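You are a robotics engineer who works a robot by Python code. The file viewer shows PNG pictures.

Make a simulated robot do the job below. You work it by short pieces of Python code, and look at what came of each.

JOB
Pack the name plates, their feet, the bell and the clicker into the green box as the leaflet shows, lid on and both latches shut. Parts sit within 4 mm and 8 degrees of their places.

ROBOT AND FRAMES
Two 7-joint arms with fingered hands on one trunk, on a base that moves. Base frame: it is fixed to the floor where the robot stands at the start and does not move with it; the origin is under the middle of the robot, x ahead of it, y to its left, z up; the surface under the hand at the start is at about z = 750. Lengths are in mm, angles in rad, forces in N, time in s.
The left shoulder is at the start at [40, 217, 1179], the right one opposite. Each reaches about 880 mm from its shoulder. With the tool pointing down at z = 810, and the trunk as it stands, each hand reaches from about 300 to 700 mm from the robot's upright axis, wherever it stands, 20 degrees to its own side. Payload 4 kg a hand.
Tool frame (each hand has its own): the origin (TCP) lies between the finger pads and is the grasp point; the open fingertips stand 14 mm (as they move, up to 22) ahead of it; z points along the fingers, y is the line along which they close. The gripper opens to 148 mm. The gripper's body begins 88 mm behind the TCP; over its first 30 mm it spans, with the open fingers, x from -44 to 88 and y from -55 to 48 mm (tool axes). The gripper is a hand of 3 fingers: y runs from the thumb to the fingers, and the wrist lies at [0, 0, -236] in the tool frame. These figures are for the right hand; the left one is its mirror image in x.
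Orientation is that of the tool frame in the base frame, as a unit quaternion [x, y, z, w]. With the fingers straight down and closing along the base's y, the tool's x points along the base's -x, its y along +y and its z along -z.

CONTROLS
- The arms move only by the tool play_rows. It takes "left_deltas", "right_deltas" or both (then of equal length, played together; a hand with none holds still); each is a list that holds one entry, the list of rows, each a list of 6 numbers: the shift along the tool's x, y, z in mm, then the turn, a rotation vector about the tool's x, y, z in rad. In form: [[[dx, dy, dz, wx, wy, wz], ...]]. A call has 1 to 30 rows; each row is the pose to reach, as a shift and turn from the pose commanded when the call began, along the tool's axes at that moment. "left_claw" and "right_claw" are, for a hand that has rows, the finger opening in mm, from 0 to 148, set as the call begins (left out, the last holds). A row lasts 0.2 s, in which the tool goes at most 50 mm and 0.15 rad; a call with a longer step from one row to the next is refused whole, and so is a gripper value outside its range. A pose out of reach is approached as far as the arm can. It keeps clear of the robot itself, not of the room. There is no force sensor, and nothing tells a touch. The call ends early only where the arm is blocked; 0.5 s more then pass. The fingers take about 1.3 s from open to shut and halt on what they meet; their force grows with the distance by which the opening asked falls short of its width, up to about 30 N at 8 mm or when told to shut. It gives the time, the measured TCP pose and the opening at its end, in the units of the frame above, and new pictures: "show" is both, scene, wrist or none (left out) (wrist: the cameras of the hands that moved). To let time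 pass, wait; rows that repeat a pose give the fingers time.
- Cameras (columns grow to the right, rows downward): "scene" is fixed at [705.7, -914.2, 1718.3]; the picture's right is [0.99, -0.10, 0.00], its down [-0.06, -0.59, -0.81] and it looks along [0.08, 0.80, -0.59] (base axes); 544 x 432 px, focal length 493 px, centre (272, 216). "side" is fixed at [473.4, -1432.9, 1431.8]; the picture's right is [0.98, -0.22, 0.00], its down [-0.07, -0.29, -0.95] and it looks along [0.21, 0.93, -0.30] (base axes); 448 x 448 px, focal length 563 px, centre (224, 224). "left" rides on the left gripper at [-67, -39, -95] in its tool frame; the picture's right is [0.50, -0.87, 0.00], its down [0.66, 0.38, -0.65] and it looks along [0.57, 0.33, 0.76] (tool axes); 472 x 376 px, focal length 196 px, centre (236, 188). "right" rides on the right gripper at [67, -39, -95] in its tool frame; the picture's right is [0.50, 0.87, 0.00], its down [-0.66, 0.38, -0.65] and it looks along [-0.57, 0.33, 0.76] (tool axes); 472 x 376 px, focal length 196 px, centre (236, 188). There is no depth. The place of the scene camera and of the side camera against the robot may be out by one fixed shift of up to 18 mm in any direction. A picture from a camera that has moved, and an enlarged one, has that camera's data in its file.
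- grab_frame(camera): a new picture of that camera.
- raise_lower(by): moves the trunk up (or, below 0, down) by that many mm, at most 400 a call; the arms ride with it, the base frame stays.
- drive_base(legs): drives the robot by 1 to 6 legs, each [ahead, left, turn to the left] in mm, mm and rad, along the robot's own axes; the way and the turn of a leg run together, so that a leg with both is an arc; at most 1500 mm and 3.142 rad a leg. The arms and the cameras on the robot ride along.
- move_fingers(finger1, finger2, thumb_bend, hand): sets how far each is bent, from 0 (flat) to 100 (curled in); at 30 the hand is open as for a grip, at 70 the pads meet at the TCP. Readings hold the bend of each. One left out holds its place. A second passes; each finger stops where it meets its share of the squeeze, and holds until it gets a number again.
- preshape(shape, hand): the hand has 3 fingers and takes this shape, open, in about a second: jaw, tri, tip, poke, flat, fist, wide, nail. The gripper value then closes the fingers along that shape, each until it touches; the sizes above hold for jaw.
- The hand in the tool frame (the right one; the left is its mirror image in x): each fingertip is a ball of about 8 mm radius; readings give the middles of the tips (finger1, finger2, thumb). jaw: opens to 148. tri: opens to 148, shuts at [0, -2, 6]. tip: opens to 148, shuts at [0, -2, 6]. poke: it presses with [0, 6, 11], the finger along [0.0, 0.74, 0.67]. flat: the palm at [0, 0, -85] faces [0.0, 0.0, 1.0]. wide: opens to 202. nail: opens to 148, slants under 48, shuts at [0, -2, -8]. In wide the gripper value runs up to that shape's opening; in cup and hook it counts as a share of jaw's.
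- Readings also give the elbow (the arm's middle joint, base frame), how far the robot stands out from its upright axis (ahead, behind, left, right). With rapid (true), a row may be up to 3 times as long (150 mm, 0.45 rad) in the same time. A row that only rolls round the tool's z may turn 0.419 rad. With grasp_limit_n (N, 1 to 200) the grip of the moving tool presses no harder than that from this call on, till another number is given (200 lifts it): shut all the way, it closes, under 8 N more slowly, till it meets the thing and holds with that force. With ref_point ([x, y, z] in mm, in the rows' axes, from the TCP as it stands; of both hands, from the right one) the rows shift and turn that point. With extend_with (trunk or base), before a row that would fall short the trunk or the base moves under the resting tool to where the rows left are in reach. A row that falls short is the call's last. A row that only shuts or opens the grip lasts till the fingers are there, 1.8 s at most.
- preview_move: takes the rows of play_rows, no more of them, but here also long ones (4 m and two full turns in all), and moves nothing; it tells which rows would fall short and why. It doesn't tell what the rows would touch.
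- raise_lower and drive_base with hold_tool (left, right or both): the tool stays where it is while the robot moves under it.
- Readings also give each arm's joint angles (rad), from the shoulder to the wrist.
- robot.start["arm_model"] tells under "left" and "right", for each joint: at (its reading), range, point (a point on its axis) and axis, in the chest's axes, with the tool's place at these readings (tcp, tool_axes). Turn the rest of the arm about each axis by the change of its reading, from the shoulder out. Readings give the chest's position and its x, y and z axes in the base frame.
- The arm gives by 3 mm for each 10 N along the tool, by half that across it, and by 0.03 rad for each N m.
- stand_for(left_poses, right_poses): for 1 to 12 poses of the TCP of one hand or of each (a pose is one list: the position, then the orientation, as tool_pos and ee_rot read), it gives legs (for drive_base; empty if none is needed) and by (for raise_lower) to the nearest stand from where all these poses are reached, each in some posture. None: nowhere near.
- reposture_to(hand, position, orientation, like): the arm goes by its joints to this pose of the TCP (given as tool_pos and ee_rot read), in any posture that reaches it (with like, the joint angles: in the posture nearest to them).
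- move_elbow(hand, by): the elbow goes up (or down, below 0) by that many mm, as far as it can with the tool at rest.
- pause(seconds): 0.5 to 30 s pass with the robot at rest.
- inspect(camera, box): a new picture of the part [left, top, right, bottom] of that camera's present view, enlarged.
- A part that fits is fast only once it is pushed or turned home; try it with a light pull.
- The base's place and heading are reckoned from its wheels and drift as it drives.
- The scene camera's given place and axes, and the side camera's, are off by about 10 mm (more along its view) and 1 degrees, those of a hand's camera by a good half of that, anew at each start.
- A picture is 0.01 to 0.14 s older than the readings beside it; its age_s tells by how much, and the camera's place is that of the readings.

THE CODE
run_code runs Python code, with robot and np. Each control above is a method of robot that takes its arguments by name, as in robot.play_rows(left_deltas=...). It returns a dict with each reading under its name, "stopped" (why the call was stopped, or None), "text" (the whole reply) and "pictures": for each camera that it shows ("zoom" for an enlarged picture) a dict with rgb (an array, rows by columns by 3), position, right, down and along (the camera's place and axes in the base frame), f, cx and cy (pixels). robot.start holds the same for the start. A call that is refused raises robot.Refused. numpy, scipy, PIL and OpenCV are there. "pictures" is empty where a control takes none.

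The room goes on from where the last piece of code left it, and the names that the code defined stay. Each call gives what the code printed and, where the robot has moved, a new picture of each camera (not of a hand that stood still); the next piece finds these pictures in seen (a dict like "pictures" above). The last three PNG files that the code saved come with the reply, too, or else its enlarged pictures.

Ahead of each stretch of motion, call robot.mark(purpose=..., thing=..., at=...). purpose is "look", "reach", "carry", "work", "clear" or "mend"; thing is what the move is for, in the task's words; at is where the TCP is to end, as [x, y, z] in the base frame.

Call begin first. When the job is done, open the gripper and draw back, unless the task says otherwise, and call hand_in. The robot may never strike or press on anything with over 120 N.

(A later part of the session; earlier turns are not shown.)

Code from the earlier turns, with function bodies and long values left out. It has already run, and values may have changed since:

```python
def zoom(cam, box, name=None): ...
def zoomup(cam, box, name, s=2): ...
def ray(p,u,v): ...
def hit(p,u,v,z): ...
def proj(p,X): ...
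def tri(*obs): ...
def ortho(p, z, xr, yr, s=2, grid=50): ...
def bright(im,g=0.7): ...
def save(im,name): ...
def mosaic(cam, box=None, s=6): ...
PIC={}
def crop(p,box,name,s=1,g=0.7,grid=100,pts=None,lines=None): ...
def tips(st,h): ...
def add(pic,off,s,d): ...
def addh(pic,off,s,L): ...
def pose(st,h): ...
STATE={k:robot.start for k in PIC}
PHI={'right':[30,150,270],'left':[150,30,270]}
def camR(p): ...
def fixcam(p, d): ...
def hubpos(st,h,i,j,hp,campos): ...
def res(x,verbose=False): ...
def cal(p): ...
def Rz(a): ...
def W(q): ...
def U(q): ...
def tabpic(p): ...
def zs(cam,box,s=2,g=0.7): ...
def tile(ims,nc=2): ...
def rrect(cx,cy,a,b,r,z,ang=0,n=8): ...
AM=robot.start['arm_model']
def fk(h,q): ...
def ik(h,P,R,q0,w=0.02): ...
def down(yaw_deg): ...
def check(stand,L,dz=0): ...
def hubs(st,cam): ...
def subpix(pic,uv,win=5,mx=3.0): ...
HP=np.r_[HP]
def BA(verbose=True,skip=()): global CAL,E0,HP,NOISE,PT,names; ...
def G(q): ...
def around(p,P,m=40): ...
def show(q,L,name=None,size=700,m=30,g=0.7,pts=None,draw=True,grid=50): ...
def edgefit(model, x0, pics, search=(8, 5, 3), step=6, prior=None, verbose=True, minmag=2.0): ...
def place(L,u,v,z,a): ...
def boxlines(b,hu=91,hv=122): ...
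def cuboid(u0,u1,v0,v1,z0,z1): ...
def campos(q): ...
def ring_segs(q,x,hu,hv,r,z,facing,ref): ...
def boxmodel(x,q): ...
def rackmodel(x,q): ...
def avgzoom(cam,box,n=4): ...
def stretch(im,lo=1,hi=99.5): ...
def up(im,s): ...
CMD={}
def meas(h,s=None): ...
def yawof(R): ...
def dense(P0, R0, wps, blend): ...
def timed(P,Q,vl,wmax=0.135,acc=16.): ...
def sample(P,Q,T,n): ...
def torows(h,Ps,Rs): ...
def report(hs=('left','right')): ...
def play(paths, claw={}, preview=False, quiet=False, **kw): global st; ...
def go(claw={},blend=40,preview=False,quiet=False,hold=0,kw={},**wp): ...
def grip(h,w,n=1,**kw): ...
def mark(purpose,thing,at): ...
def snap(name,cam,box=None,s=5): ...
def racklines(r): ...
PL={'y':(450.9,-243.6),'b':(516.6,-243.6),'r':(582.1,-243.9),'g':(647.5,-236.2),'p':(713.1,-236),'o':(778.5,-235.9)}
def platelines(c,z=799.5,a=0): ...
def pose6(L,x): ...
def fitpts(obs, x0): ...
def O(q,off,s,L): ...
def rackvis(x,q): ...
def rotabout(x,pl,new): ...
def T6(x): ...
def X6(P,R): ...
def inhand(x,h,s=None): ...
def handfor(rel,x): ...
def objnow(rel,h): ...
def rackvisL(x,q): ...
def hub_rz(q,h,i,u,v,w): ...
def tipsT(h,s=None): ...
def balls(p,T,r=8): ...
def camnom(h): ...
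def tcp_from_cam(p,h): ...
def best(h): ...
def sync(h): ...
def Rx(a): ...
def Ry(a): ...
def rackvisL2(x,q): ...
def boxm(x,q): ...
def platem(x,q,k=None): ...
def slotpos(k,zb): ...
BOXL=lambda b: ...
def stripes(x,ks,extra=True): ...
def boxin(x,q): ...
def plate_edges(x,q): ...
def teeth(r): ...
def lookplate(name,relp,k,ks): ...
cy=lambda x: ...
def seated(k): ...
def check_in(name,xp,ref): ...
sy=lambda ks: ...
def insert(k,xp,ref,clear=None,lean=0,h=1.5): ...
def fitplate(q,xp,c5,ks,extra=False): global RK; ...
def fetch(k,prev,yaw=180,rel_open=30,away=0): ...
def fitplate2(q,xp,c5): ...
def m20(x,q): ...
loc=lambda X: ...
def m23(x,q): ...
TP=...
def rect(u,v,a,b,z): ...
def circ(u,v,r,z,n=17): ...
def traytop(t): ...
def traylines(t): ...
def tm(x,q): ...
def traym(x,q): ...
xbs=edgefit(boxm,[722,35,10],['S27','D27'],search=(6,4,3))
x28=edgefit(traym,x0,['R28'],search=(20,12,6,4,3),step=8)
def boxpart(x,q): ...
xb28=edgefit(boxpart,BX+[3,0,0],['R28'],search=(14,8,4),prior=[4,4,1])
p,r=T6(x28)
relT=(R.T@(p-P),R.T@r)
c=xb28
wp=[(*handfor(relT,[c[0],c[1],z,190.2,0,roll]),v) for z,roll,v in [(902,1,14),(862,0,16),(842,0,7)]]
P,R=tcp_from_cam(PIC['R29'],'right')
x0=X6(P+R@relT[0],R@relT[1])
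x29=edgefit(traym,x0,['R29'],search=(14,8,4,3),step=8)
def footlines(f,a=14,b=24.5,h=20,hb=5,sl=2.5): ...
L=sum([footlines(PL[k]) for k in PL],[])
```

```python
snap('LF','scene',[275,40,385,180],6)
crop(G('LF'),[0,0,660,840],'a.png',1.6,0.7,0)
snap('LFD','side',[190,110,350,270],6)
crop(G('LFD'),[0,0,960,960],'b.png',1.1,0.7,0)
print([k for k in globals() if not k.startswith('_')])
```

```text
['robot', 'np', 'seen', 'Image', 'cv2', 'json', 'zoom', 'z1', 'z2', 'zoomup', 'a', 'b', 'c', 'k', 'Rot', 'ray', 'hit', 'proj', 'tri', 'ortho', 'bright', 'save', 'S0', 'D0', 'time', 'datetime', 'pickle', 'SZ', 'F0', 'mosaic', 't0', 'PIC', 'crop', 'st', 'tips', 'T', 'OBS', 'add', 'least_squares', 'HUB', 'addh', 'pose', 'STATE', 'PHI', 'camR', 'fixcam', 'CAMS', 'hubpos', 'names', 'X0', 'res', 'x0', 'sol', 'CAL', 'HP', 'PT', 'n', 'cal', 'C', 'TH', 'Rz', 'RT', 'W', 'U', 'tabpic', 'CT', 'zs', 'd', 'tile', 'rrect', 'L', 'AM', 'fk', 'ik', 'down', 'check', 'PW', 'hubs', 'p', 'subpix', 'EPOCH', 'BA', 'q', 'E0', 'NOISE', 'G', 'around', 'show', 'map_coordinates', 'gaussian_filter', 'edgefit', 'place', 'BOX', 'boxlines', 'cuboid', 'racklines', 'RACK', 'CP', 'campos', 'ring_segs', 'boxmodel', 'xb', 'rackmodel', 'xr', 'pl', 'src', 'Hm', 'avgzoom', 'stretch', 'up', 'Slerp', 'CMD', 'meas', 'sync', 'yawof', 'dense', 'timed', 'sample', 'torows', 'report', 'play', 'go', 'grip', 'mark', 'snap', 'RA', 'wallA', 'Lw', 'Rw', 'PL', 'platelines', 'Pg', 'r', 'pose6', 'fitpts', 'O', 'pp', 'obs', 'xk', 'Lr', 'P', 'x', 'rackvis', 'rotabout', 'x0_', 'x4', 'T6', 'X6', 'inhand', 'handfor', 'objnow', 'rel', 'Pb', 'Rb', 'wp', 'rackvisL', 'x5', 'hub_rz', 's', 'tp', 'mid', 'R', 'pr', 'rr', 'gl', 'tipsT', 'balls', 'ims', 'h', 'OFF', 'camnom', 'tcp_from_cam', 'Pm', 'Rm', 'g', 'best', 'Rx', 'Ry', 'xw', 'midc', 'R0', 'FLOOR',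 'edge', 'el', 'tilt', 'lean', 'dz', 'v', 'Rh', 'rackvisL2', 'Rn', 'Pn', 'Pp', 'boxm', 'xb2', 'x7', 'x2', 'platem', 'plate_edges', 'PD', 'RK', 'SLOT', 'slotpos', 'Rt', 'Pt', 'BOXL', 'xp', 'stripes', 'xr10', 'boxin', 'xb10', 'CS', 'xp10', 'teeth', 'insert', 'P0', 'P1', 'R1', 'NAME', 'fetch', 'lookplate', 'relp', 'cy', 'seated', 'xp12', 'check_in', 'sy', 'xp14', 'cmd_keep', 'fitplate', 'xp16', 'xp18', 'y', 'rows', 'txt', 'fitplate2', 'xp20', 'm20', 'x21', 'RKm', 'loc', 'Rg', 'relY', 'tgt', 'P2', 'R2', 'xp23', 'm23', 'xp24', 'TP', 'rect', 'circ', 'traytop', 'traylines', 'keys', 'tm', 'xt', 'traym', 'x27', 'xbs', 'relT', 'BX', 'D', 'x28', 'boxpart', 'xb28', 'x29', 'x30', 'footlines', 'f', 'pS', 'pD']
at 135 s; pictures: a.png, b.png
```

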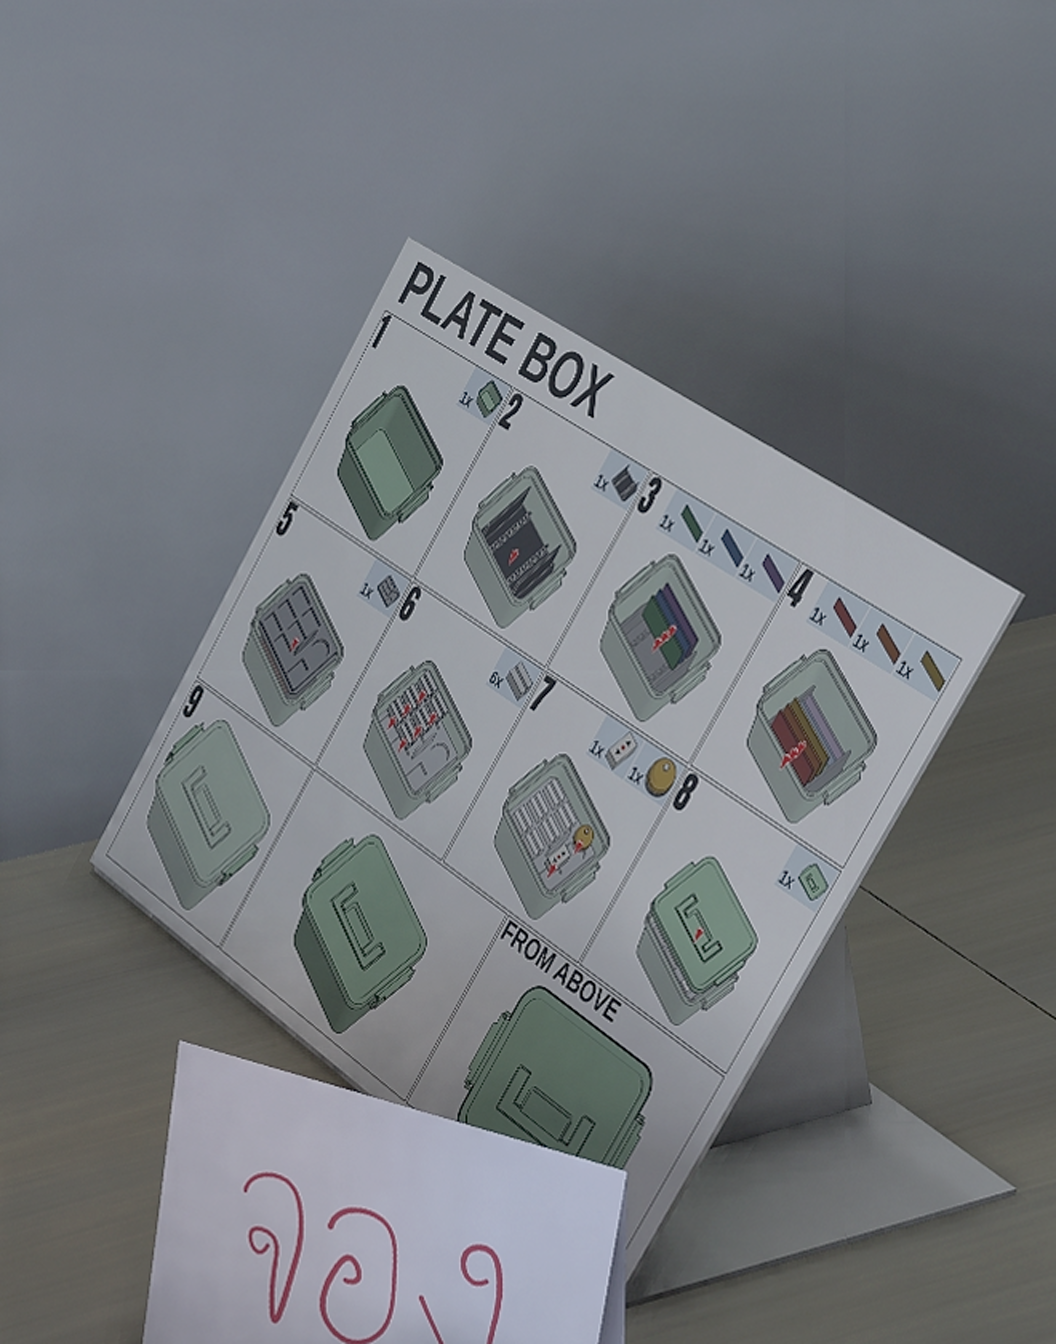

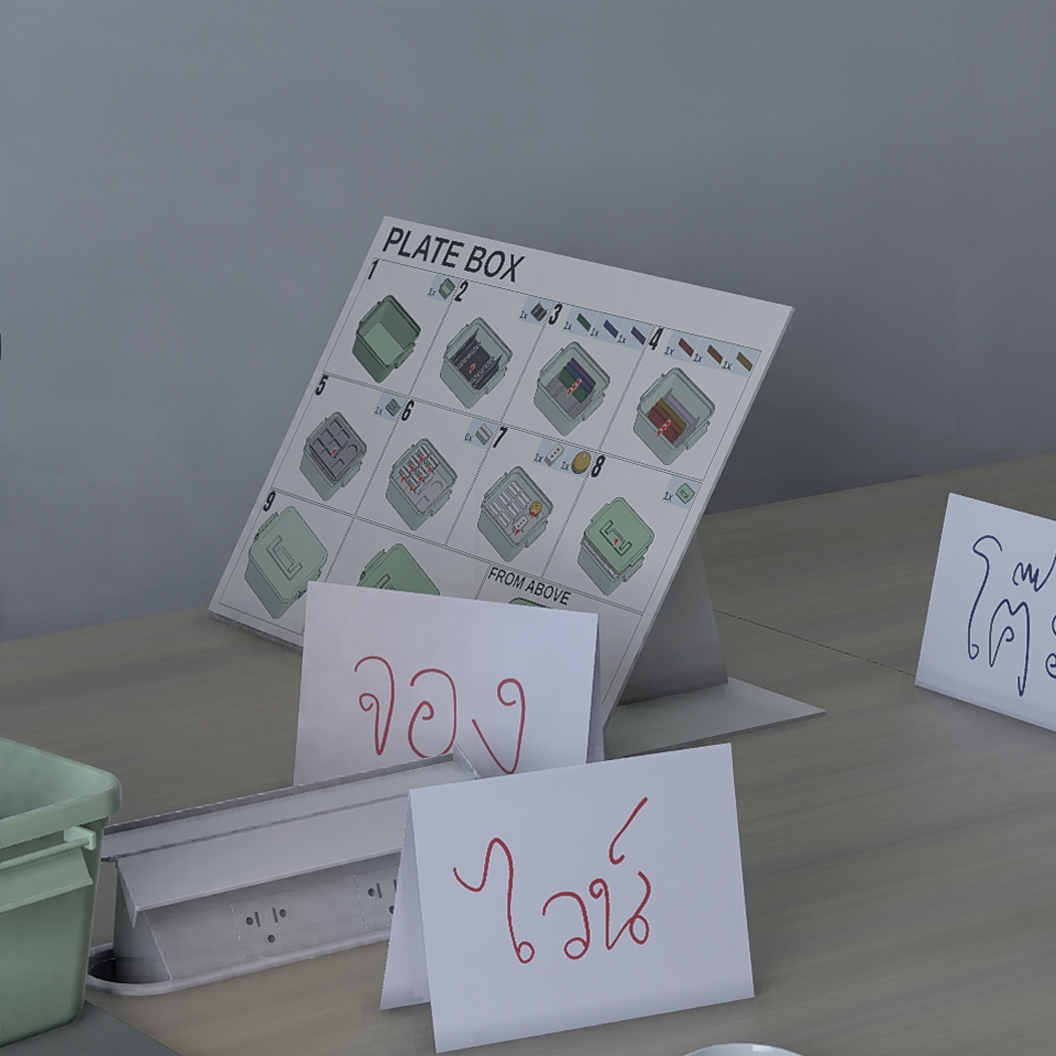

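```python
crop(G('R26'),[0,0,1440,1120],'a.png',0.9,0.7)
crop(G('R2'),[0,0,1888,1320],'b.png',0.7,0.7)
snap('D31','side',[100,130,230,260],6)
crop(G('D31'),[0,0,780,780],'c.png',1.4,0.7)
print(HP, PHI)
```

```text
[ 77.9 -15.5   7.7  65.9 -47.3   8.7   9. ] {'right': [30, 150, 270], 'left': [150, 30, 270]}
at 135 s; pictures: a.png, b.png, c.png
```

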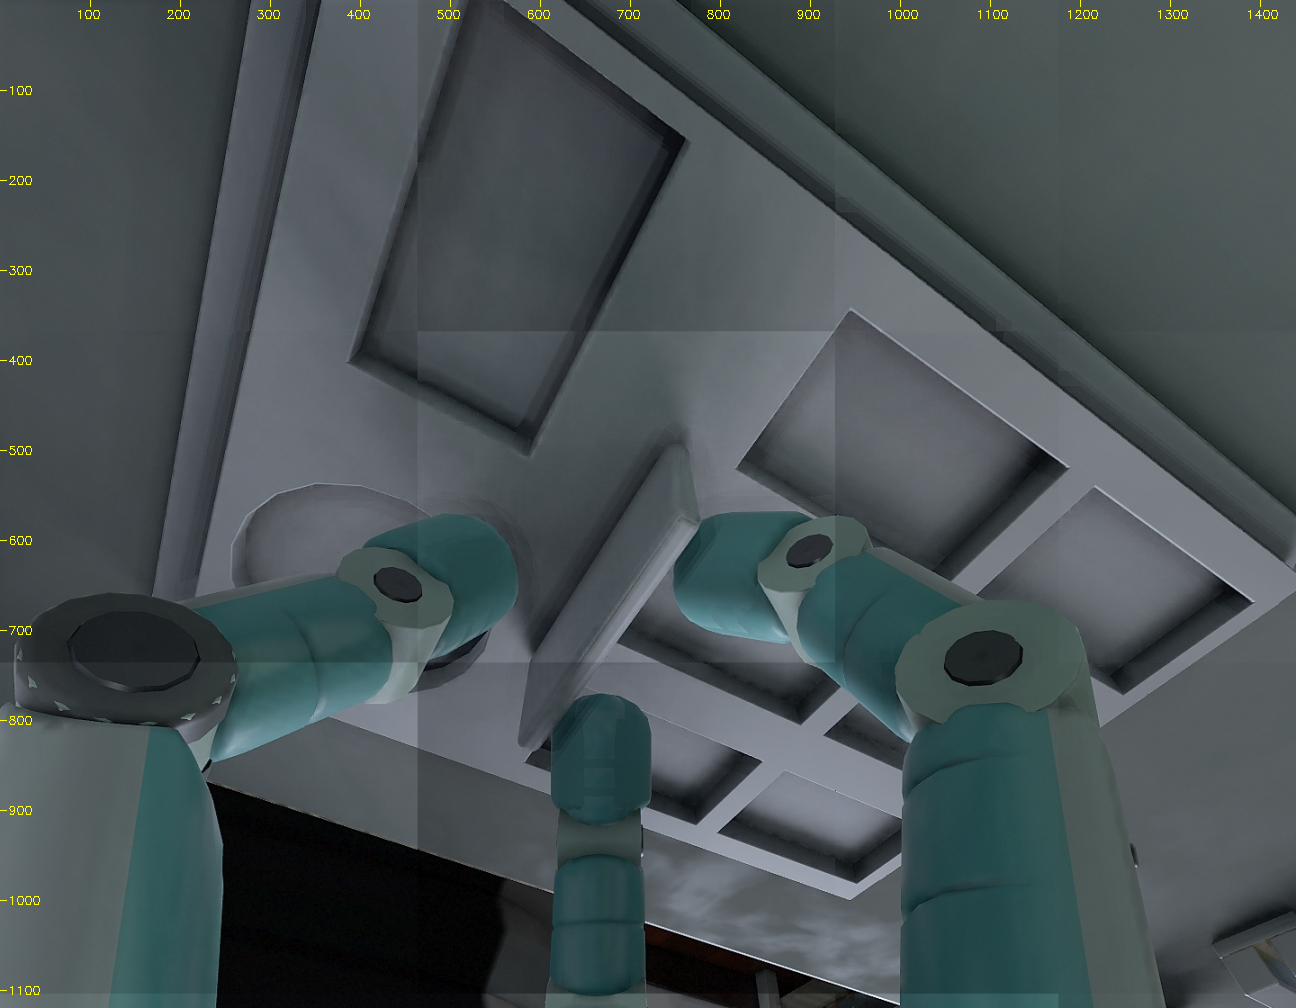

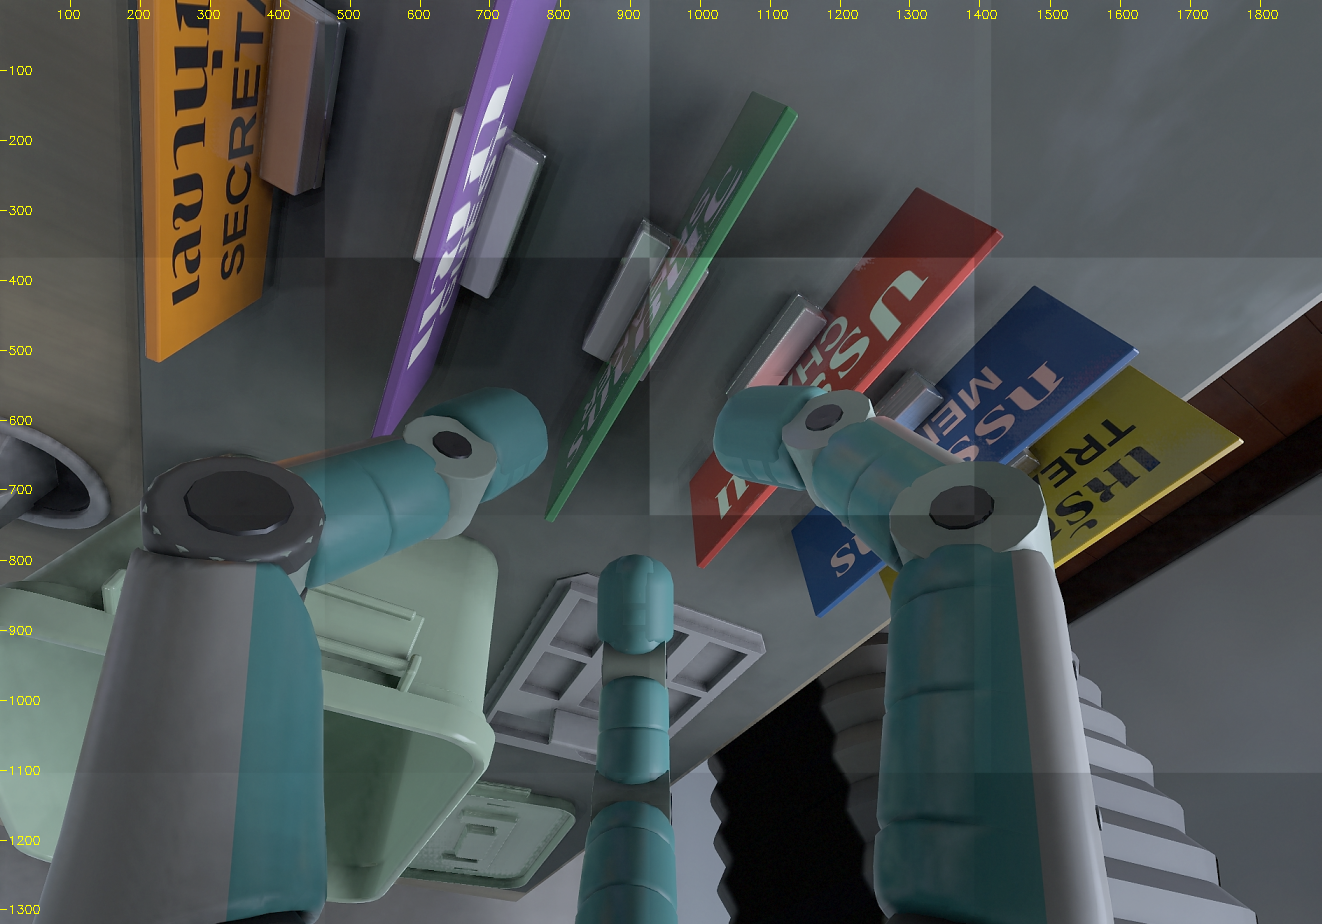

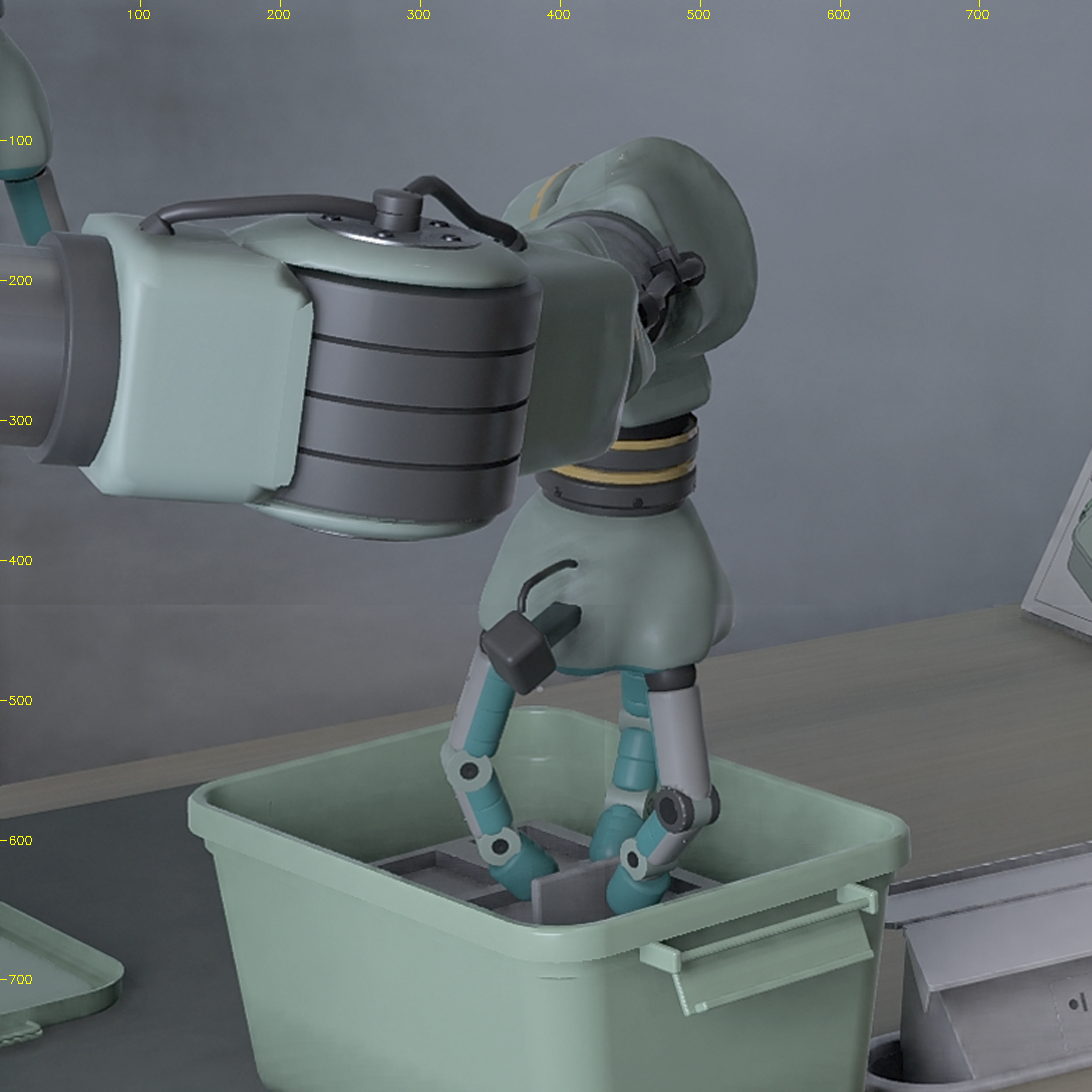

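```python
for q,h,sc,k,d in [('R26','right',.9,(983,657),(809,550)),('R2','right',.7,(961,507),(824,417)),('L31','left',.8,(308,483),(436,400))]:
    K=hub_rz(q,h,0,k[0]/sc,k[1]/sc,8.7); Dd=hub_rz(q,h,0,d[0]/sc,d[1]/sc,7.7); t=np.array(STATE[q][h+'_fingertips'][0]); T=np.array([np.hypot(*t[:2]),t[2]])
    print(q,STATE[q][h+'_opening'],'knuckle',K,'distal',Dd,'tip',T,'len',np.linalg.norm(K-Dd),np.linalg.norm(T-Dd),'slant',np.degrees(np.arctan2(K[0]-Dd[0],Dd[1]-K[1])),np.degrees(np.arctan2(Dd[0]-T[0],T[1]-Dd[1])))
print(HP)
# feet fit
def footvis(f,q,a=13.6,b=24,h=20,sl=2.5):
    return place([rect(-(a+sl)/2,0,(a-sl)/2,b,h),rect((a+sl)/2,0,(a-sl)/2,b,h)],f[0],f[1],761.3,f[2])
snap('S31f','scene',[130,260,285,345],6); snap('D31f','side',[120,270,270,330],6)
FE=[np.r_[PL[k][:2],0] for k in PL]; print(PL)
L=sum([footlines(f) for f in FE],[])
a=show('S31f',L,None,1300,draw=False); b=show('D31f',L,None,1300,draw=False); save(tile([a,b],1),'a.png')
```

```text
R26 34.2 knuckle [ 51.6 -41.7] distal [39.4 -9.6] tip [24.5  6.3] len 34.25969340709704 21.820924424062166 slant 20.714692856604408 43.112193082871045
R2 44.0 knuckle [ 55.4 -42. ] distal [45.1 -9.3] tip [30.1  6.2] len 34.27053763778773 21.591829276805903 slant 17.43897987795951 44.270925192604466
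L31 24.3 knuckle [ 46.8 -41.3] distal [33.5 -9. ] tip [19.7  6. ] len 34.90261553612748 20.417291464256067 slant 22.38540504076085 42.700021497891385
[ 77.9 -15.5   7.7  65.9 -47.3   8.7   9. ]
{'y': (450.9, -243.6), 'b': (516.6, -243.6), 'r': (582.1, -243.9), 'g': (647.5, -236.2), 'p': (713.1, -236), 'o': (778.5, -235.9)}
at 135 s; pictures: a.png
```

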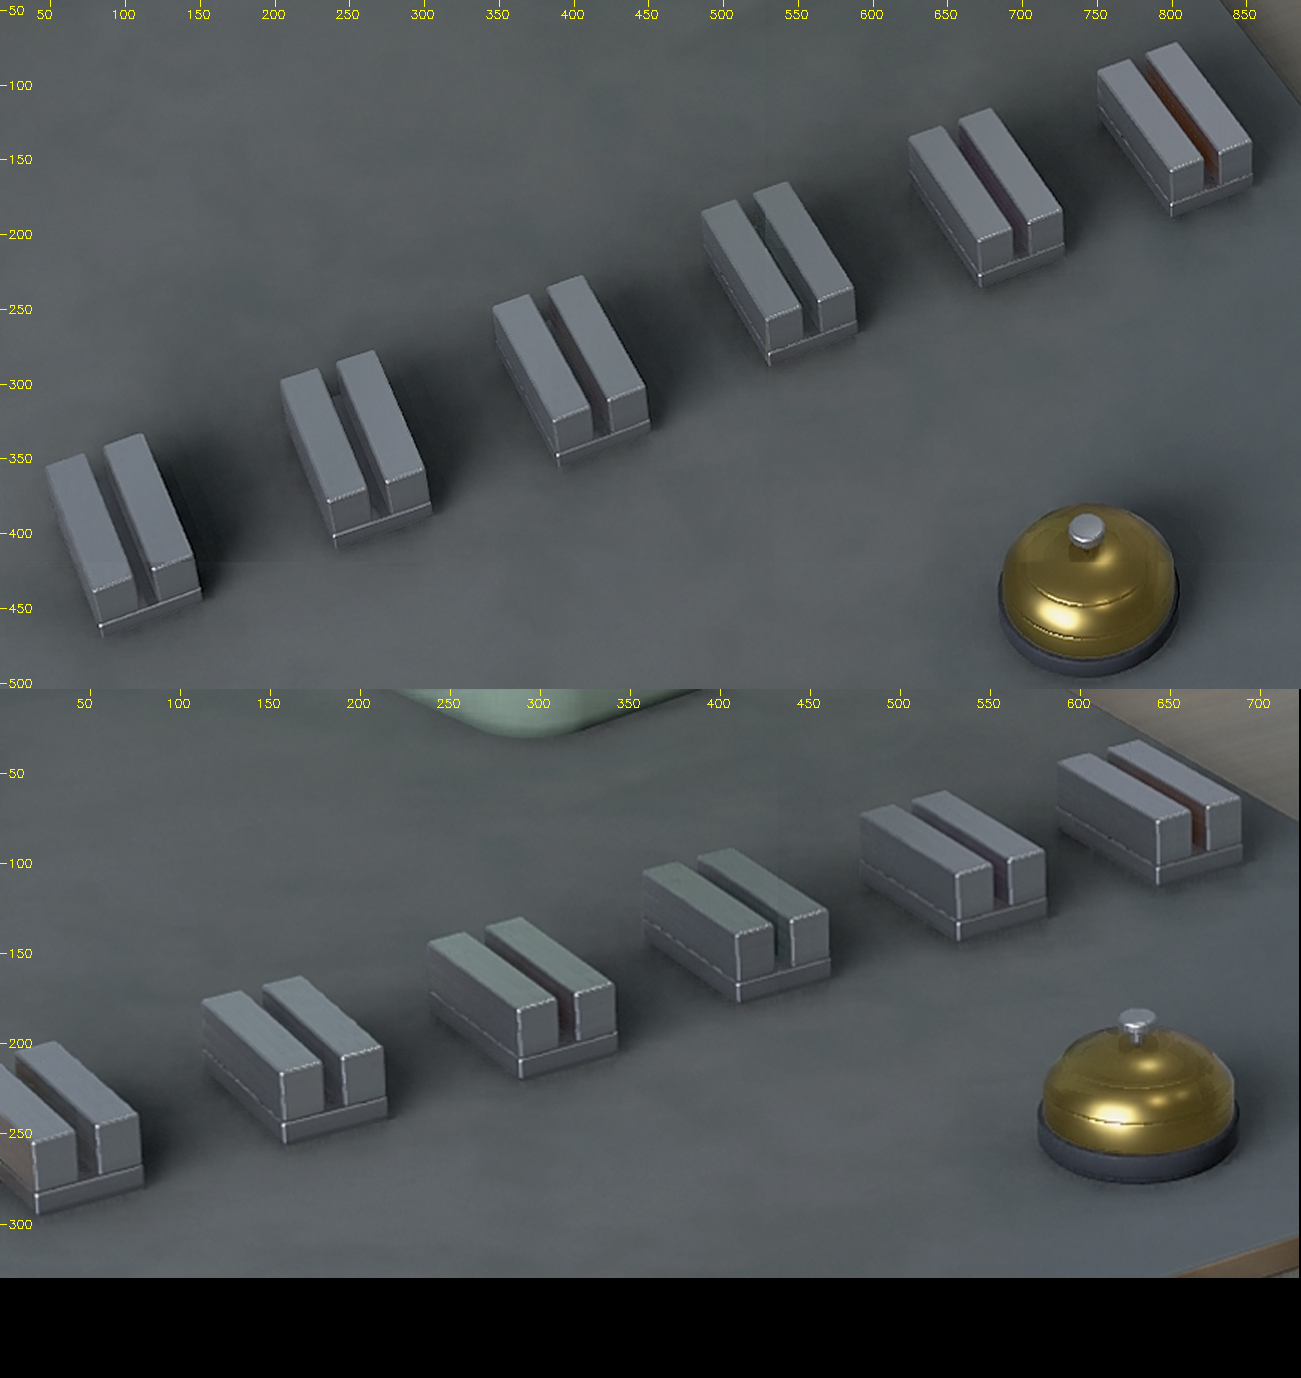

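```python
def footedges(a,b,h,sl,hb=4.5,full=False):
    # local, z=0 bottom
    L=[rect(-(a+sl)/2,0,(a-sl)/2,b,h),rect((a+sl)/2,0,(a-sl)/2,b,h)]
    return L
def feetm(x,q):
    a,b,h,sl,z0=x[:5]; L=[]
    for i in range(6):
        E=footedges(a,b,h,sl)+[np.array([[-a,-b,0],[a,-b,0]]),np.array([[a,-b,0],[a,-b,h]]),np.array([[-a,b,2],[-a,b,h]])]
        L+=place(E,x[5+3*i],x[6+3*i],z0,x[7+3*i])
    return L
x0=np.r_[13.6,24,20,2.7,761.5,np.concatenate([[f[0],f[1]+1.5,0] for f in FE])]
xf=edgefit(feetm,x0,['S31f','D31f'],search=(6,4,3,2),step=4)
print(xf[:5]); print(xf[5:].reshape(6,3))
a=show('S31f',feetm(xf,0),None,1400); b=show('D31f',feetm(xf,0),None,1400); save(tile([a,b],1),'a.png')
```

```text
fit [  13.74   24.66   18.02    2.63  764.77  450.31 -243.44   -0.69  516.63 -242.99   -2.44  580.45 -243.29    0.03  647.82 -235.52   -0.06  714.66 -235.38
    0.15  777.57 -235.63    0.16] [('S31f', 816, 819, 0.12), ('D31f', 623, 663, 0.2)]
[ 13.7  24.7  18.    2.6 764.8]
[[ 450.3 -243.4   -0.7]
 [ 516.6 -243.    -2.4]
 [ 580.5 -243.3    0. ]
 [ 647.8 -235.5   -0.1]
 [ 714.7 -235.4    0.2]
 [ 777.6 -235.6    0.2]]
at 135 s; pictures: a.png
```

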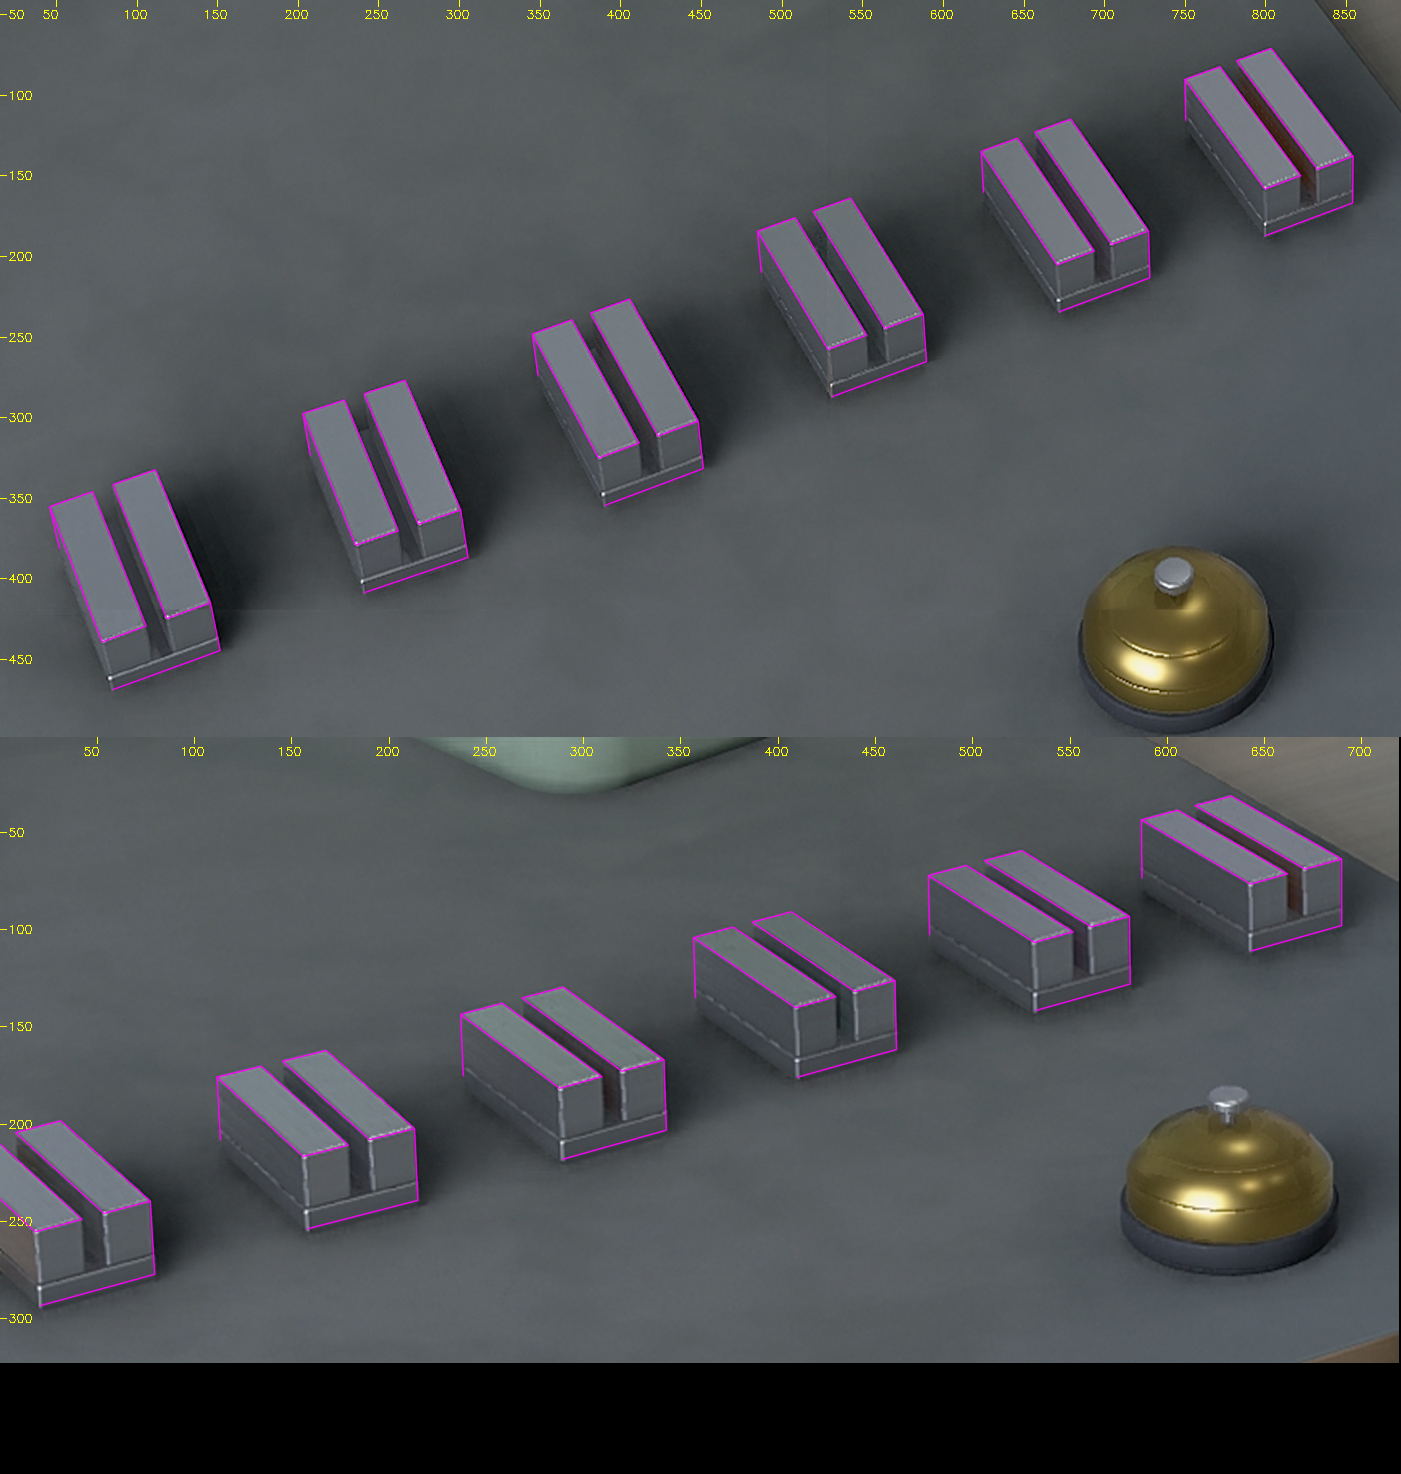

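```python
FT=dict(a=13.7,b=24.65,h=18.0,sl=2.63)
FEET=xf[5:].reshape(6,3).copy()
print(AM['right']['range'])
def chain(h,i,r):
    ph=np.radians(PHI[h][i]); er=np.array([np.cos(ph),np.sin(ph),0])
    rk=np.interp(r,[10,19.7,24.5,30.1,50,82],[41,47.5,51.3,55.4,63,66]); rd=r+np.interp(r,[10,30,50,82],[14.6,14.8,10,-4])
    return [er*r+[0,0,6],er*rd+[0,0,-9.4],er*rk+[0,0,-41.7],er*40+[0,0,-92]]
def handpts(h,rs):
    Pn=[];Rd=[];I=[]
    for i,r in enumerate(rs):
        c=chain(h,i,r)
        for k,(r0,r1) in enumerate([(8.3,8.8),(8.8,9.5),(10,10)]):
            for t in np.linspace(0,1,10): Pn.append(c[k]*(1-t)+c[k+1]*t); Rd.append(r0*(1-t)+r1*t); I.append(i)
    return np.array(Pn),np.array(Rd),np.array(I)
def sdbox(P,c,hf):
    d=np.abs(P-c)-hf; return np.linalg.norm(np.maximum(d,0),axis=1)+np.minimum(d.max(1),0)
def sdwall(P):
    z=np.minimum(P[:,2],42.1); a=86.4-(42.1-z)*0.14; b=116.7-(42.1-z)*0.13; r=20
    d=np.stack([np.abs(P[:,0])-(a-r),np.abs(P[:,1])-(b-r)],1); din=-(np.linalg.norm(np.maximum(d,0),axis=1)+np.minimum(d.max(1),0)-r)
    up=P[:,2]-z
    return np.where(din>0,np.hypot(din,up),np.where(up>0,up,din))
POCK={'NA':(-45.75,67.65),'MA':(0,67.65),'FA':(45.75,67.65),'NB':(-45.75,8.0),'MB':(0,8.0),'FB':(45.75,8.0)}
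def footgrip(single,side,rf,gz,sh):
    # hand pose in foot frame (origin bottom centre); side=+1: single finger on +u side
    yaw=(0 if side>0 else 180)-(90-PHI['right'][single])
    return np.array([side*(FT['a']+8-rf/2)*1.0-0,sh,gz+6]),down(yaw),2*(FT['a']+8)-rf/2
def footgrip(single,side,rf,gz,sh):
    yaw=(0 if side>0 else 180)-(90-PHI['right'][single]); rs=2*(FT['a']+8)-rf/2
    return np.array([side*(FT['a']+8-rs),sh,gz+6]),down(yaw),rs
def clear(pk,single,side,rf,gz,sh,tilt,depth,placed,df=0,ds=0,tv=0):
    p,R,rs=footgrip(single,side,rf,gz,sh); rr=[rf+df]*3; rr[single]=rs+ds
    Pn,Rd,I=handpts('right',rr); Rt=Ry(tilt)@Rx(tv); X=(Pn@R.T+p)@Rt.T+[*POCK[pk],-depth]
    o={'wall':(sdwall(X)-Rd).min(),'tray':(X[:,2]-Rd).min(),'handle':(sdbox(X,[0,-32,13],[29.4,2.5,13])-Rd).min()}
    for k in placed: o[k]=(sdbox(X,[*POCK[k],2],[13.7,24.65,9])-Rd).min()
    return {k:round(float(v),1) for k,v in o.items() if v<8}
for rf in(14,17):
  print('rf',rf)
  for pk,side,sh,tilt,pl in [('FA',-1,-3,-6,[]),('FB',-1,0,-6,['FA']),('MA',1,0,-7,['FA','FB','NA','NB']),('MB',1,3,-7,['FA','FB','NA','NB','MA'])]:
    print(pk,clear(pk,2,side,rf,14,sh,tilt,3,pl),'| open single',clear(pk,2,side,rf,14,sh,tilt,3,pl,0,6),'| open pair',clear(pk,2,side,rf,14,sh,tilt,3,pl,4,0))
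```

```text
[[-1.15192, 2.96706], [-0.40143, 2.56563], [-2.56563, 2.56563], [0.03491, 2.51327], [-2.86234, 2.86234], [-2.86234, 2.86234], [-3.00197, 3.00197]]
rf 14
FA {'wall': 4.1, 'tray': 0.4} | open single {'wall': 4.1, 'tray': -0.3} | open pair {'wall': 2.3, 'tray': 0.4}
FB {'wall': 4.1, 'tray': 0.4} | open single {'wall': 4.1, 'tray': -0.3} | open pair {'wall': 2.3, 'tray': 0.4}
MA {'wall': 5.6, 'tray': -0.0, 'FA': 3.2, 'NA': -2.5, 'NB': 6.6} | open single {'wall': 5.6, 'tray': -0.0, 'FA': -1.2, 'NA': -2.5, 'NB': 6.6} | open pair {'wall': 3.1, 'tray': -0.3, 'FA': 3.2, 'NA': -4.3, 'NB': 3.9}
MB {'tray': -0.0, 'handle': 5.4, 'FB': 3.2, 'NA': 4.5, 'NB': -2.5} | open single {'tray': -0.0, 'handle': 5.4, 'FB': -1.2, 'NA': 4.5, 'NB': -2.5} | open pair {'tray': -0.3, 'handle': 3.6, 'FB': 3.2, 'NA': 1.7, 'NB': -4.3}
rf 17
FA {'wall': 4.2, 'tray': 0.4} | open single {'wall': 4.2, 'tray': -0.3} | open pair {'wall': 1.8, 'tray': 0.4}
FB {'wall': 4.3, 'tray': 0.4} | open single {'wall': 4.3, 'tray': -0.3} | open pair {'wall': 2.3, 'tray': 0.4}
MA {'wall': 3.8, 'tray': -0.0, 'FA': 3.1, 'NA': -2.5, 'NB': 4.7} | open single {'wall': 3.8, 'tray': -0.0, 'FA': -1.2, 'NA': -2.5, 'NB': 4.7} | open pair {'wall': 1.2, 'tray': -0.3, 'FA': 3.1, 'NA': -4.3, 'NB': 2.0}
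MB {'tray': -0.0, 'handle': 3.3, 'FB': 3.1, 'NA': 2.7, 'NB': -2.5} | open single {'tray': -0.0, 'handle': 3.3, 'FB': -1.2, 'NA': 2.7, 'NB': -2.5} | open pair {'tray': -0.3, 'handle': 1.5, 'FB': 3.1, 'NA': -0.1, 'NB': -4.3}
at 135 s; pictures: none, as the robot has not moved
```

```python
ZF=763.5
def footpose(i): return np.array([FEET[i][0],FEET[i][1],ZF,FEET[i][2],0,0])
def grasp_for(x,single,side,sh,rf=17,gz=14.5):
    p,R,rs=footgrip(single,side,rf,gz,sh); Rf=Rz(np.radians(x[3])); return x[:3]+Rf@p,Rf@R
Pg,Rg=grasp_for(footpose(0),2,1,-3); print(Pg,yawof(Rg))
P0,R0=CMD['right']; print(P0,meas('right')[0])
wp=[(P0+[0,0,68],R0,30),([560,-170,930],down(160),46),(Pg+[0,0,75],Rg,46),(Pg+[0,0,28],Rg,25)]
go(right=wp,preview=True)
```

```text
[ 437.1 -246.3  784. ] 179.3126798065093
[730.2   8.2 868. ] [729.5   7.4 868.6]
every row is in reach
right fingertips at the last pose, as now bent (base frame): [[492.0, -89.0, 805.0], [480.0, -55.0, 805.0], [516.0, -61.0, 805.0]]
at 135 s; pictures: scene, side
```

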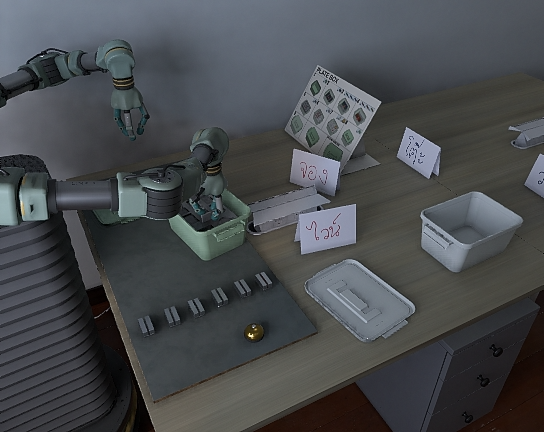

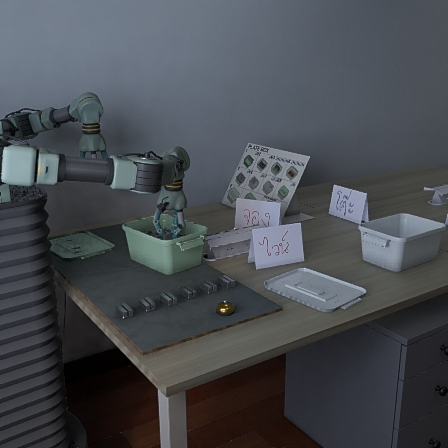

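```python
mark('reach','foot',Pg)
go(right=wp,claw={'right':64})
def footm(x,q):
    a,b,h,sl=FT['a'],FT['b'],FT['h'],FT['sl']
    return pose6(footedges(a,b,h,sl),x)
snap('R32','right',[60,20,420,330],4)
x=footpose(0); L=footm(x,0)+footm(footpose(1),0)
show('R32',L,'a.png',1100,150)
```

```text
17 rows
right at [ 437.1 -246.9  811.6] yaw 179.4 z-axis [ 0.003  0.002 -1.   ] off [ 0.1 -0.6 -0.4] [ 0.1 -0.2  0.1] open 64.4 bend [53.0, 53.0, 53.0] 
   tips [[35.0, 19.8, 6.1], [-33.8, 20.0, 5.8], [-0.1, -39.7, 6.1]] q [1.312, 1.309, -1.862, 2.386, -2.464, 1.492, 0.799] elbow [ 318.9 -480.1 1147.7]
t 140.0 stopped None chest z 1184.7
at 140 s; pictures: scene, right, side, a.png
```

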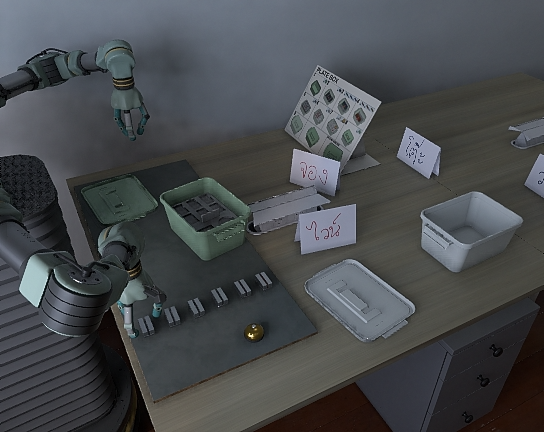

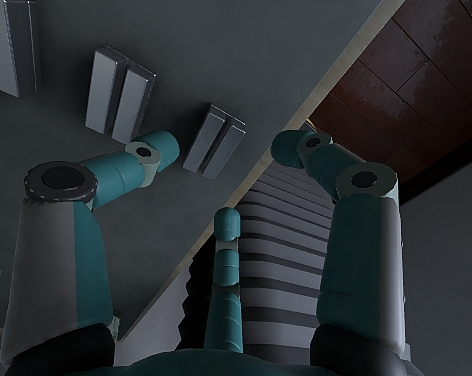

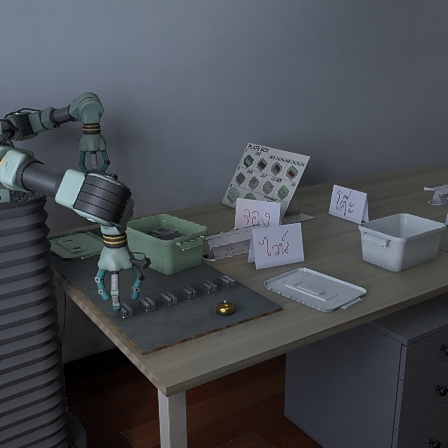

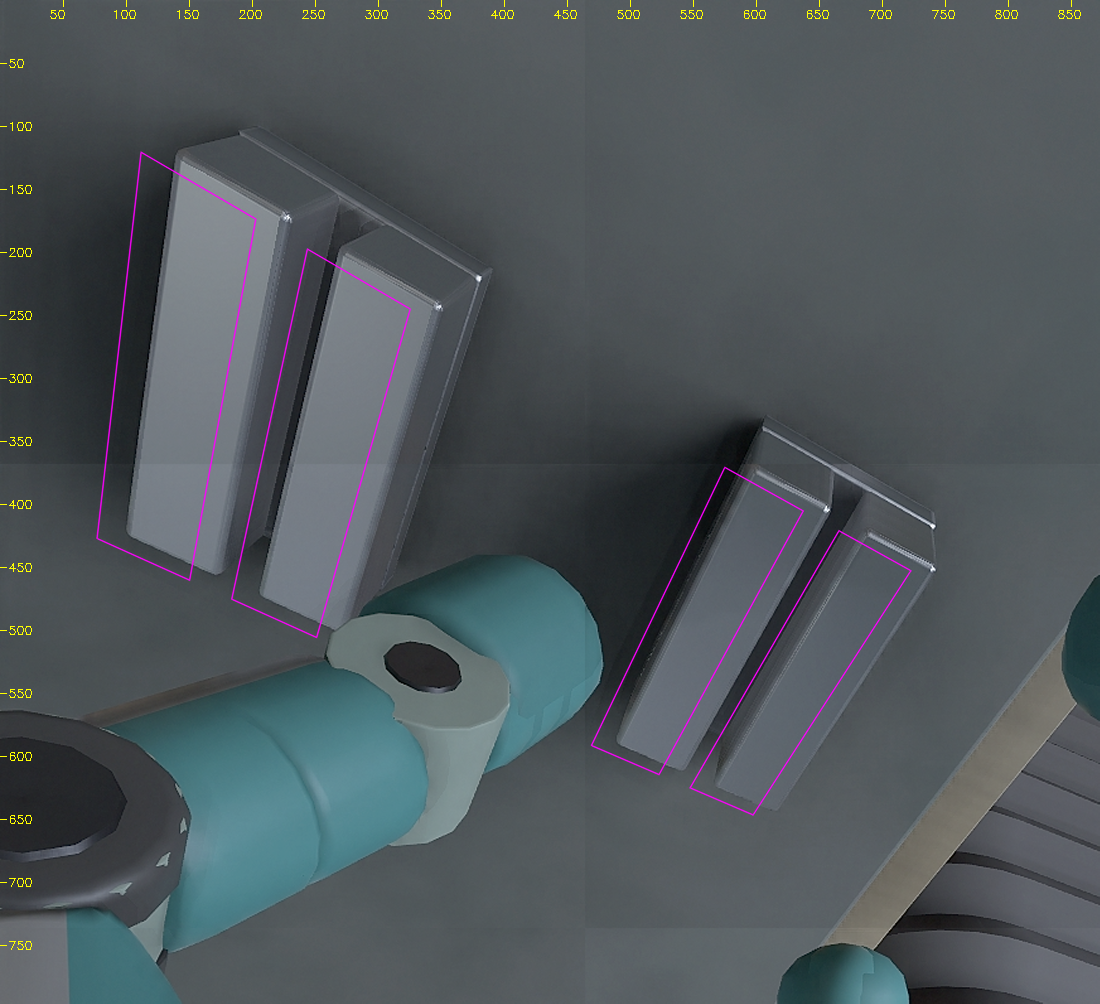

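```python
def fingerballs(q):
    h=PIC[q]['cam']
    if h not in('left','right'): return np.zeros((0,3)),np.zeros(0)
    s=STATE[q]; rs=[np.hypot(*t[:2]) for t in s[h+'_fingertips']]; Pn,Rd,I=handpts(h,rs); P,R=tcp_from_cam(PIC[q],h)
    return Pn@R.T+P,Rd+2.5
def occluded(X,q,boxes=()):
    c=G(q)['position']; B,Rd=fingerballs(q); d=X-c; l=np.linalg.norm(d,axis=1); d=d/l[:,None]; o=np.zeros(len(X),bool)
    if len(B):
        t=np.clip(d@(B-c).T,0,l[:,None]+3); dist=np.linalg.norm(c+d[:,None]*t[...,None]-B[None],axis=2); o|=(dist<Rd).any(1)
    for x,cen,hf in boxes:
        p,r=T6(x); cl=r.T@(c-p)-cen; dl=d@r; hf=np.array(hf)-0.25
        with np.errstate(divide='ignore'): t1=(-hf-cl)/dl; t2=(hf-cl)/dl
        tn=np.minimum(t1,t2).max(1); tf=np.maximum(t1,t2).min(1); o|=(tn<tf)&(tn<l-0.5)
    return o
def segs(L,step=4):
    S=[]
    for l in L:
        l=np.asarray(l,float)
        for a,b in zip(l[:-1],l[1:]):
            n=max(1,int(round(np.linalg.norm(b-a)/step))); t=np.linspace(0,1,n+1)[:,None]; pp=a*(1-t)+b*t
            S+=[pp[i:i+2] for i in range(n)]
    return np.array(S)
def footboxes(x):
    a,b,h,sl=FT['a'],FT['b'],FT['h'],FT['sl']
    return [(x,np.array([s*(a+sl)/2,0,h/2]),[(a-sl)/2,b,h/2]) for s in(-1,1)]+[(x,np.array([0,0,2.]),[a,b,2])]
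def footsegs():
    a,b,h,sl=FT['a'],FT['b'],FT['h'],FT['sl']; e=0.2
    L=[rect(s*(a+sl)/2,0,(a-sl)/2-e,b-e,h-e) for s in(-1,1)]+[rect(0,0,a,b,0)]+[np.array([[s*(a-e),t*(b-e),0],[s*(a-e),t*(b-e),h]]) for s in(-1,1) for t in(-1,1)]
    return segs(L)
def visible(S,x,q,boxes=()):
    X=np.array(pose6(list(S),x)); return S[~(occluded(X[:,0],q,boxes)|occluded(X[:,1],q,boxes))]
def fitobj(S,x0,q,boxes=lambda x:(),search=(10,6,3),prior=(5,5,5,5,2,2),extra=(),free=None,verbose=True):
    x=np.array(x0,float); pics=[q] if isinstance(q,str) else q
    for it,sr in enumerate(search):
        V={k:visible(S,x,k,list(boxes(x))+list(extra)) for k in pics}
        if free is None: m=lambda y,k:pose6(V[k],y); x=edgefit(m,x,pics,search=(sr,),step=5,prior=prior,verbose=verbose and it==len(search)-1)
        else:
            def full(y): z=x.copy(); z[list(free)]=y; return z
            x=full(edgefit(lambda y,k:pose6(V[k],full(y)),x[list(free)],pics,search=(sr,),step=5,prior=np.array(prior)[list(free)],verbose=verbose and it==len(search)-1))
    return x,pose6(V[pics[0]],x)
xa,La=fitobj(footsegs(),footpose(0)+[-3.2,0,0,0,0,0],'R32',footboxes,search=(14,8,5,3),free=(0,1,2,3))
xb_,Lb=fitobj(footsegs(),footpose(1)+[-3.2,0,0,0,0,0],'R32',footboxes,search=(14,8,5,3),free=(0,1,2,3))
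show('R32',La+Lb,'a.png',1100,60)
print(tcp_from_cam(PIC['R32'],'right')[0],meas('right')[0])
```

```text
fit [ 446.95 -244.69  762.89   -0.51] [('R32', 270, 294, 0.77)]
fit [ 514.4  -243.45  762.13   -2.35] [('R32', 291, 332, 0.42)]
[ 436.4 -246.9  810.8] [ 437.1 -246.9  811.6]
at 140 s; pictures: a.png
```

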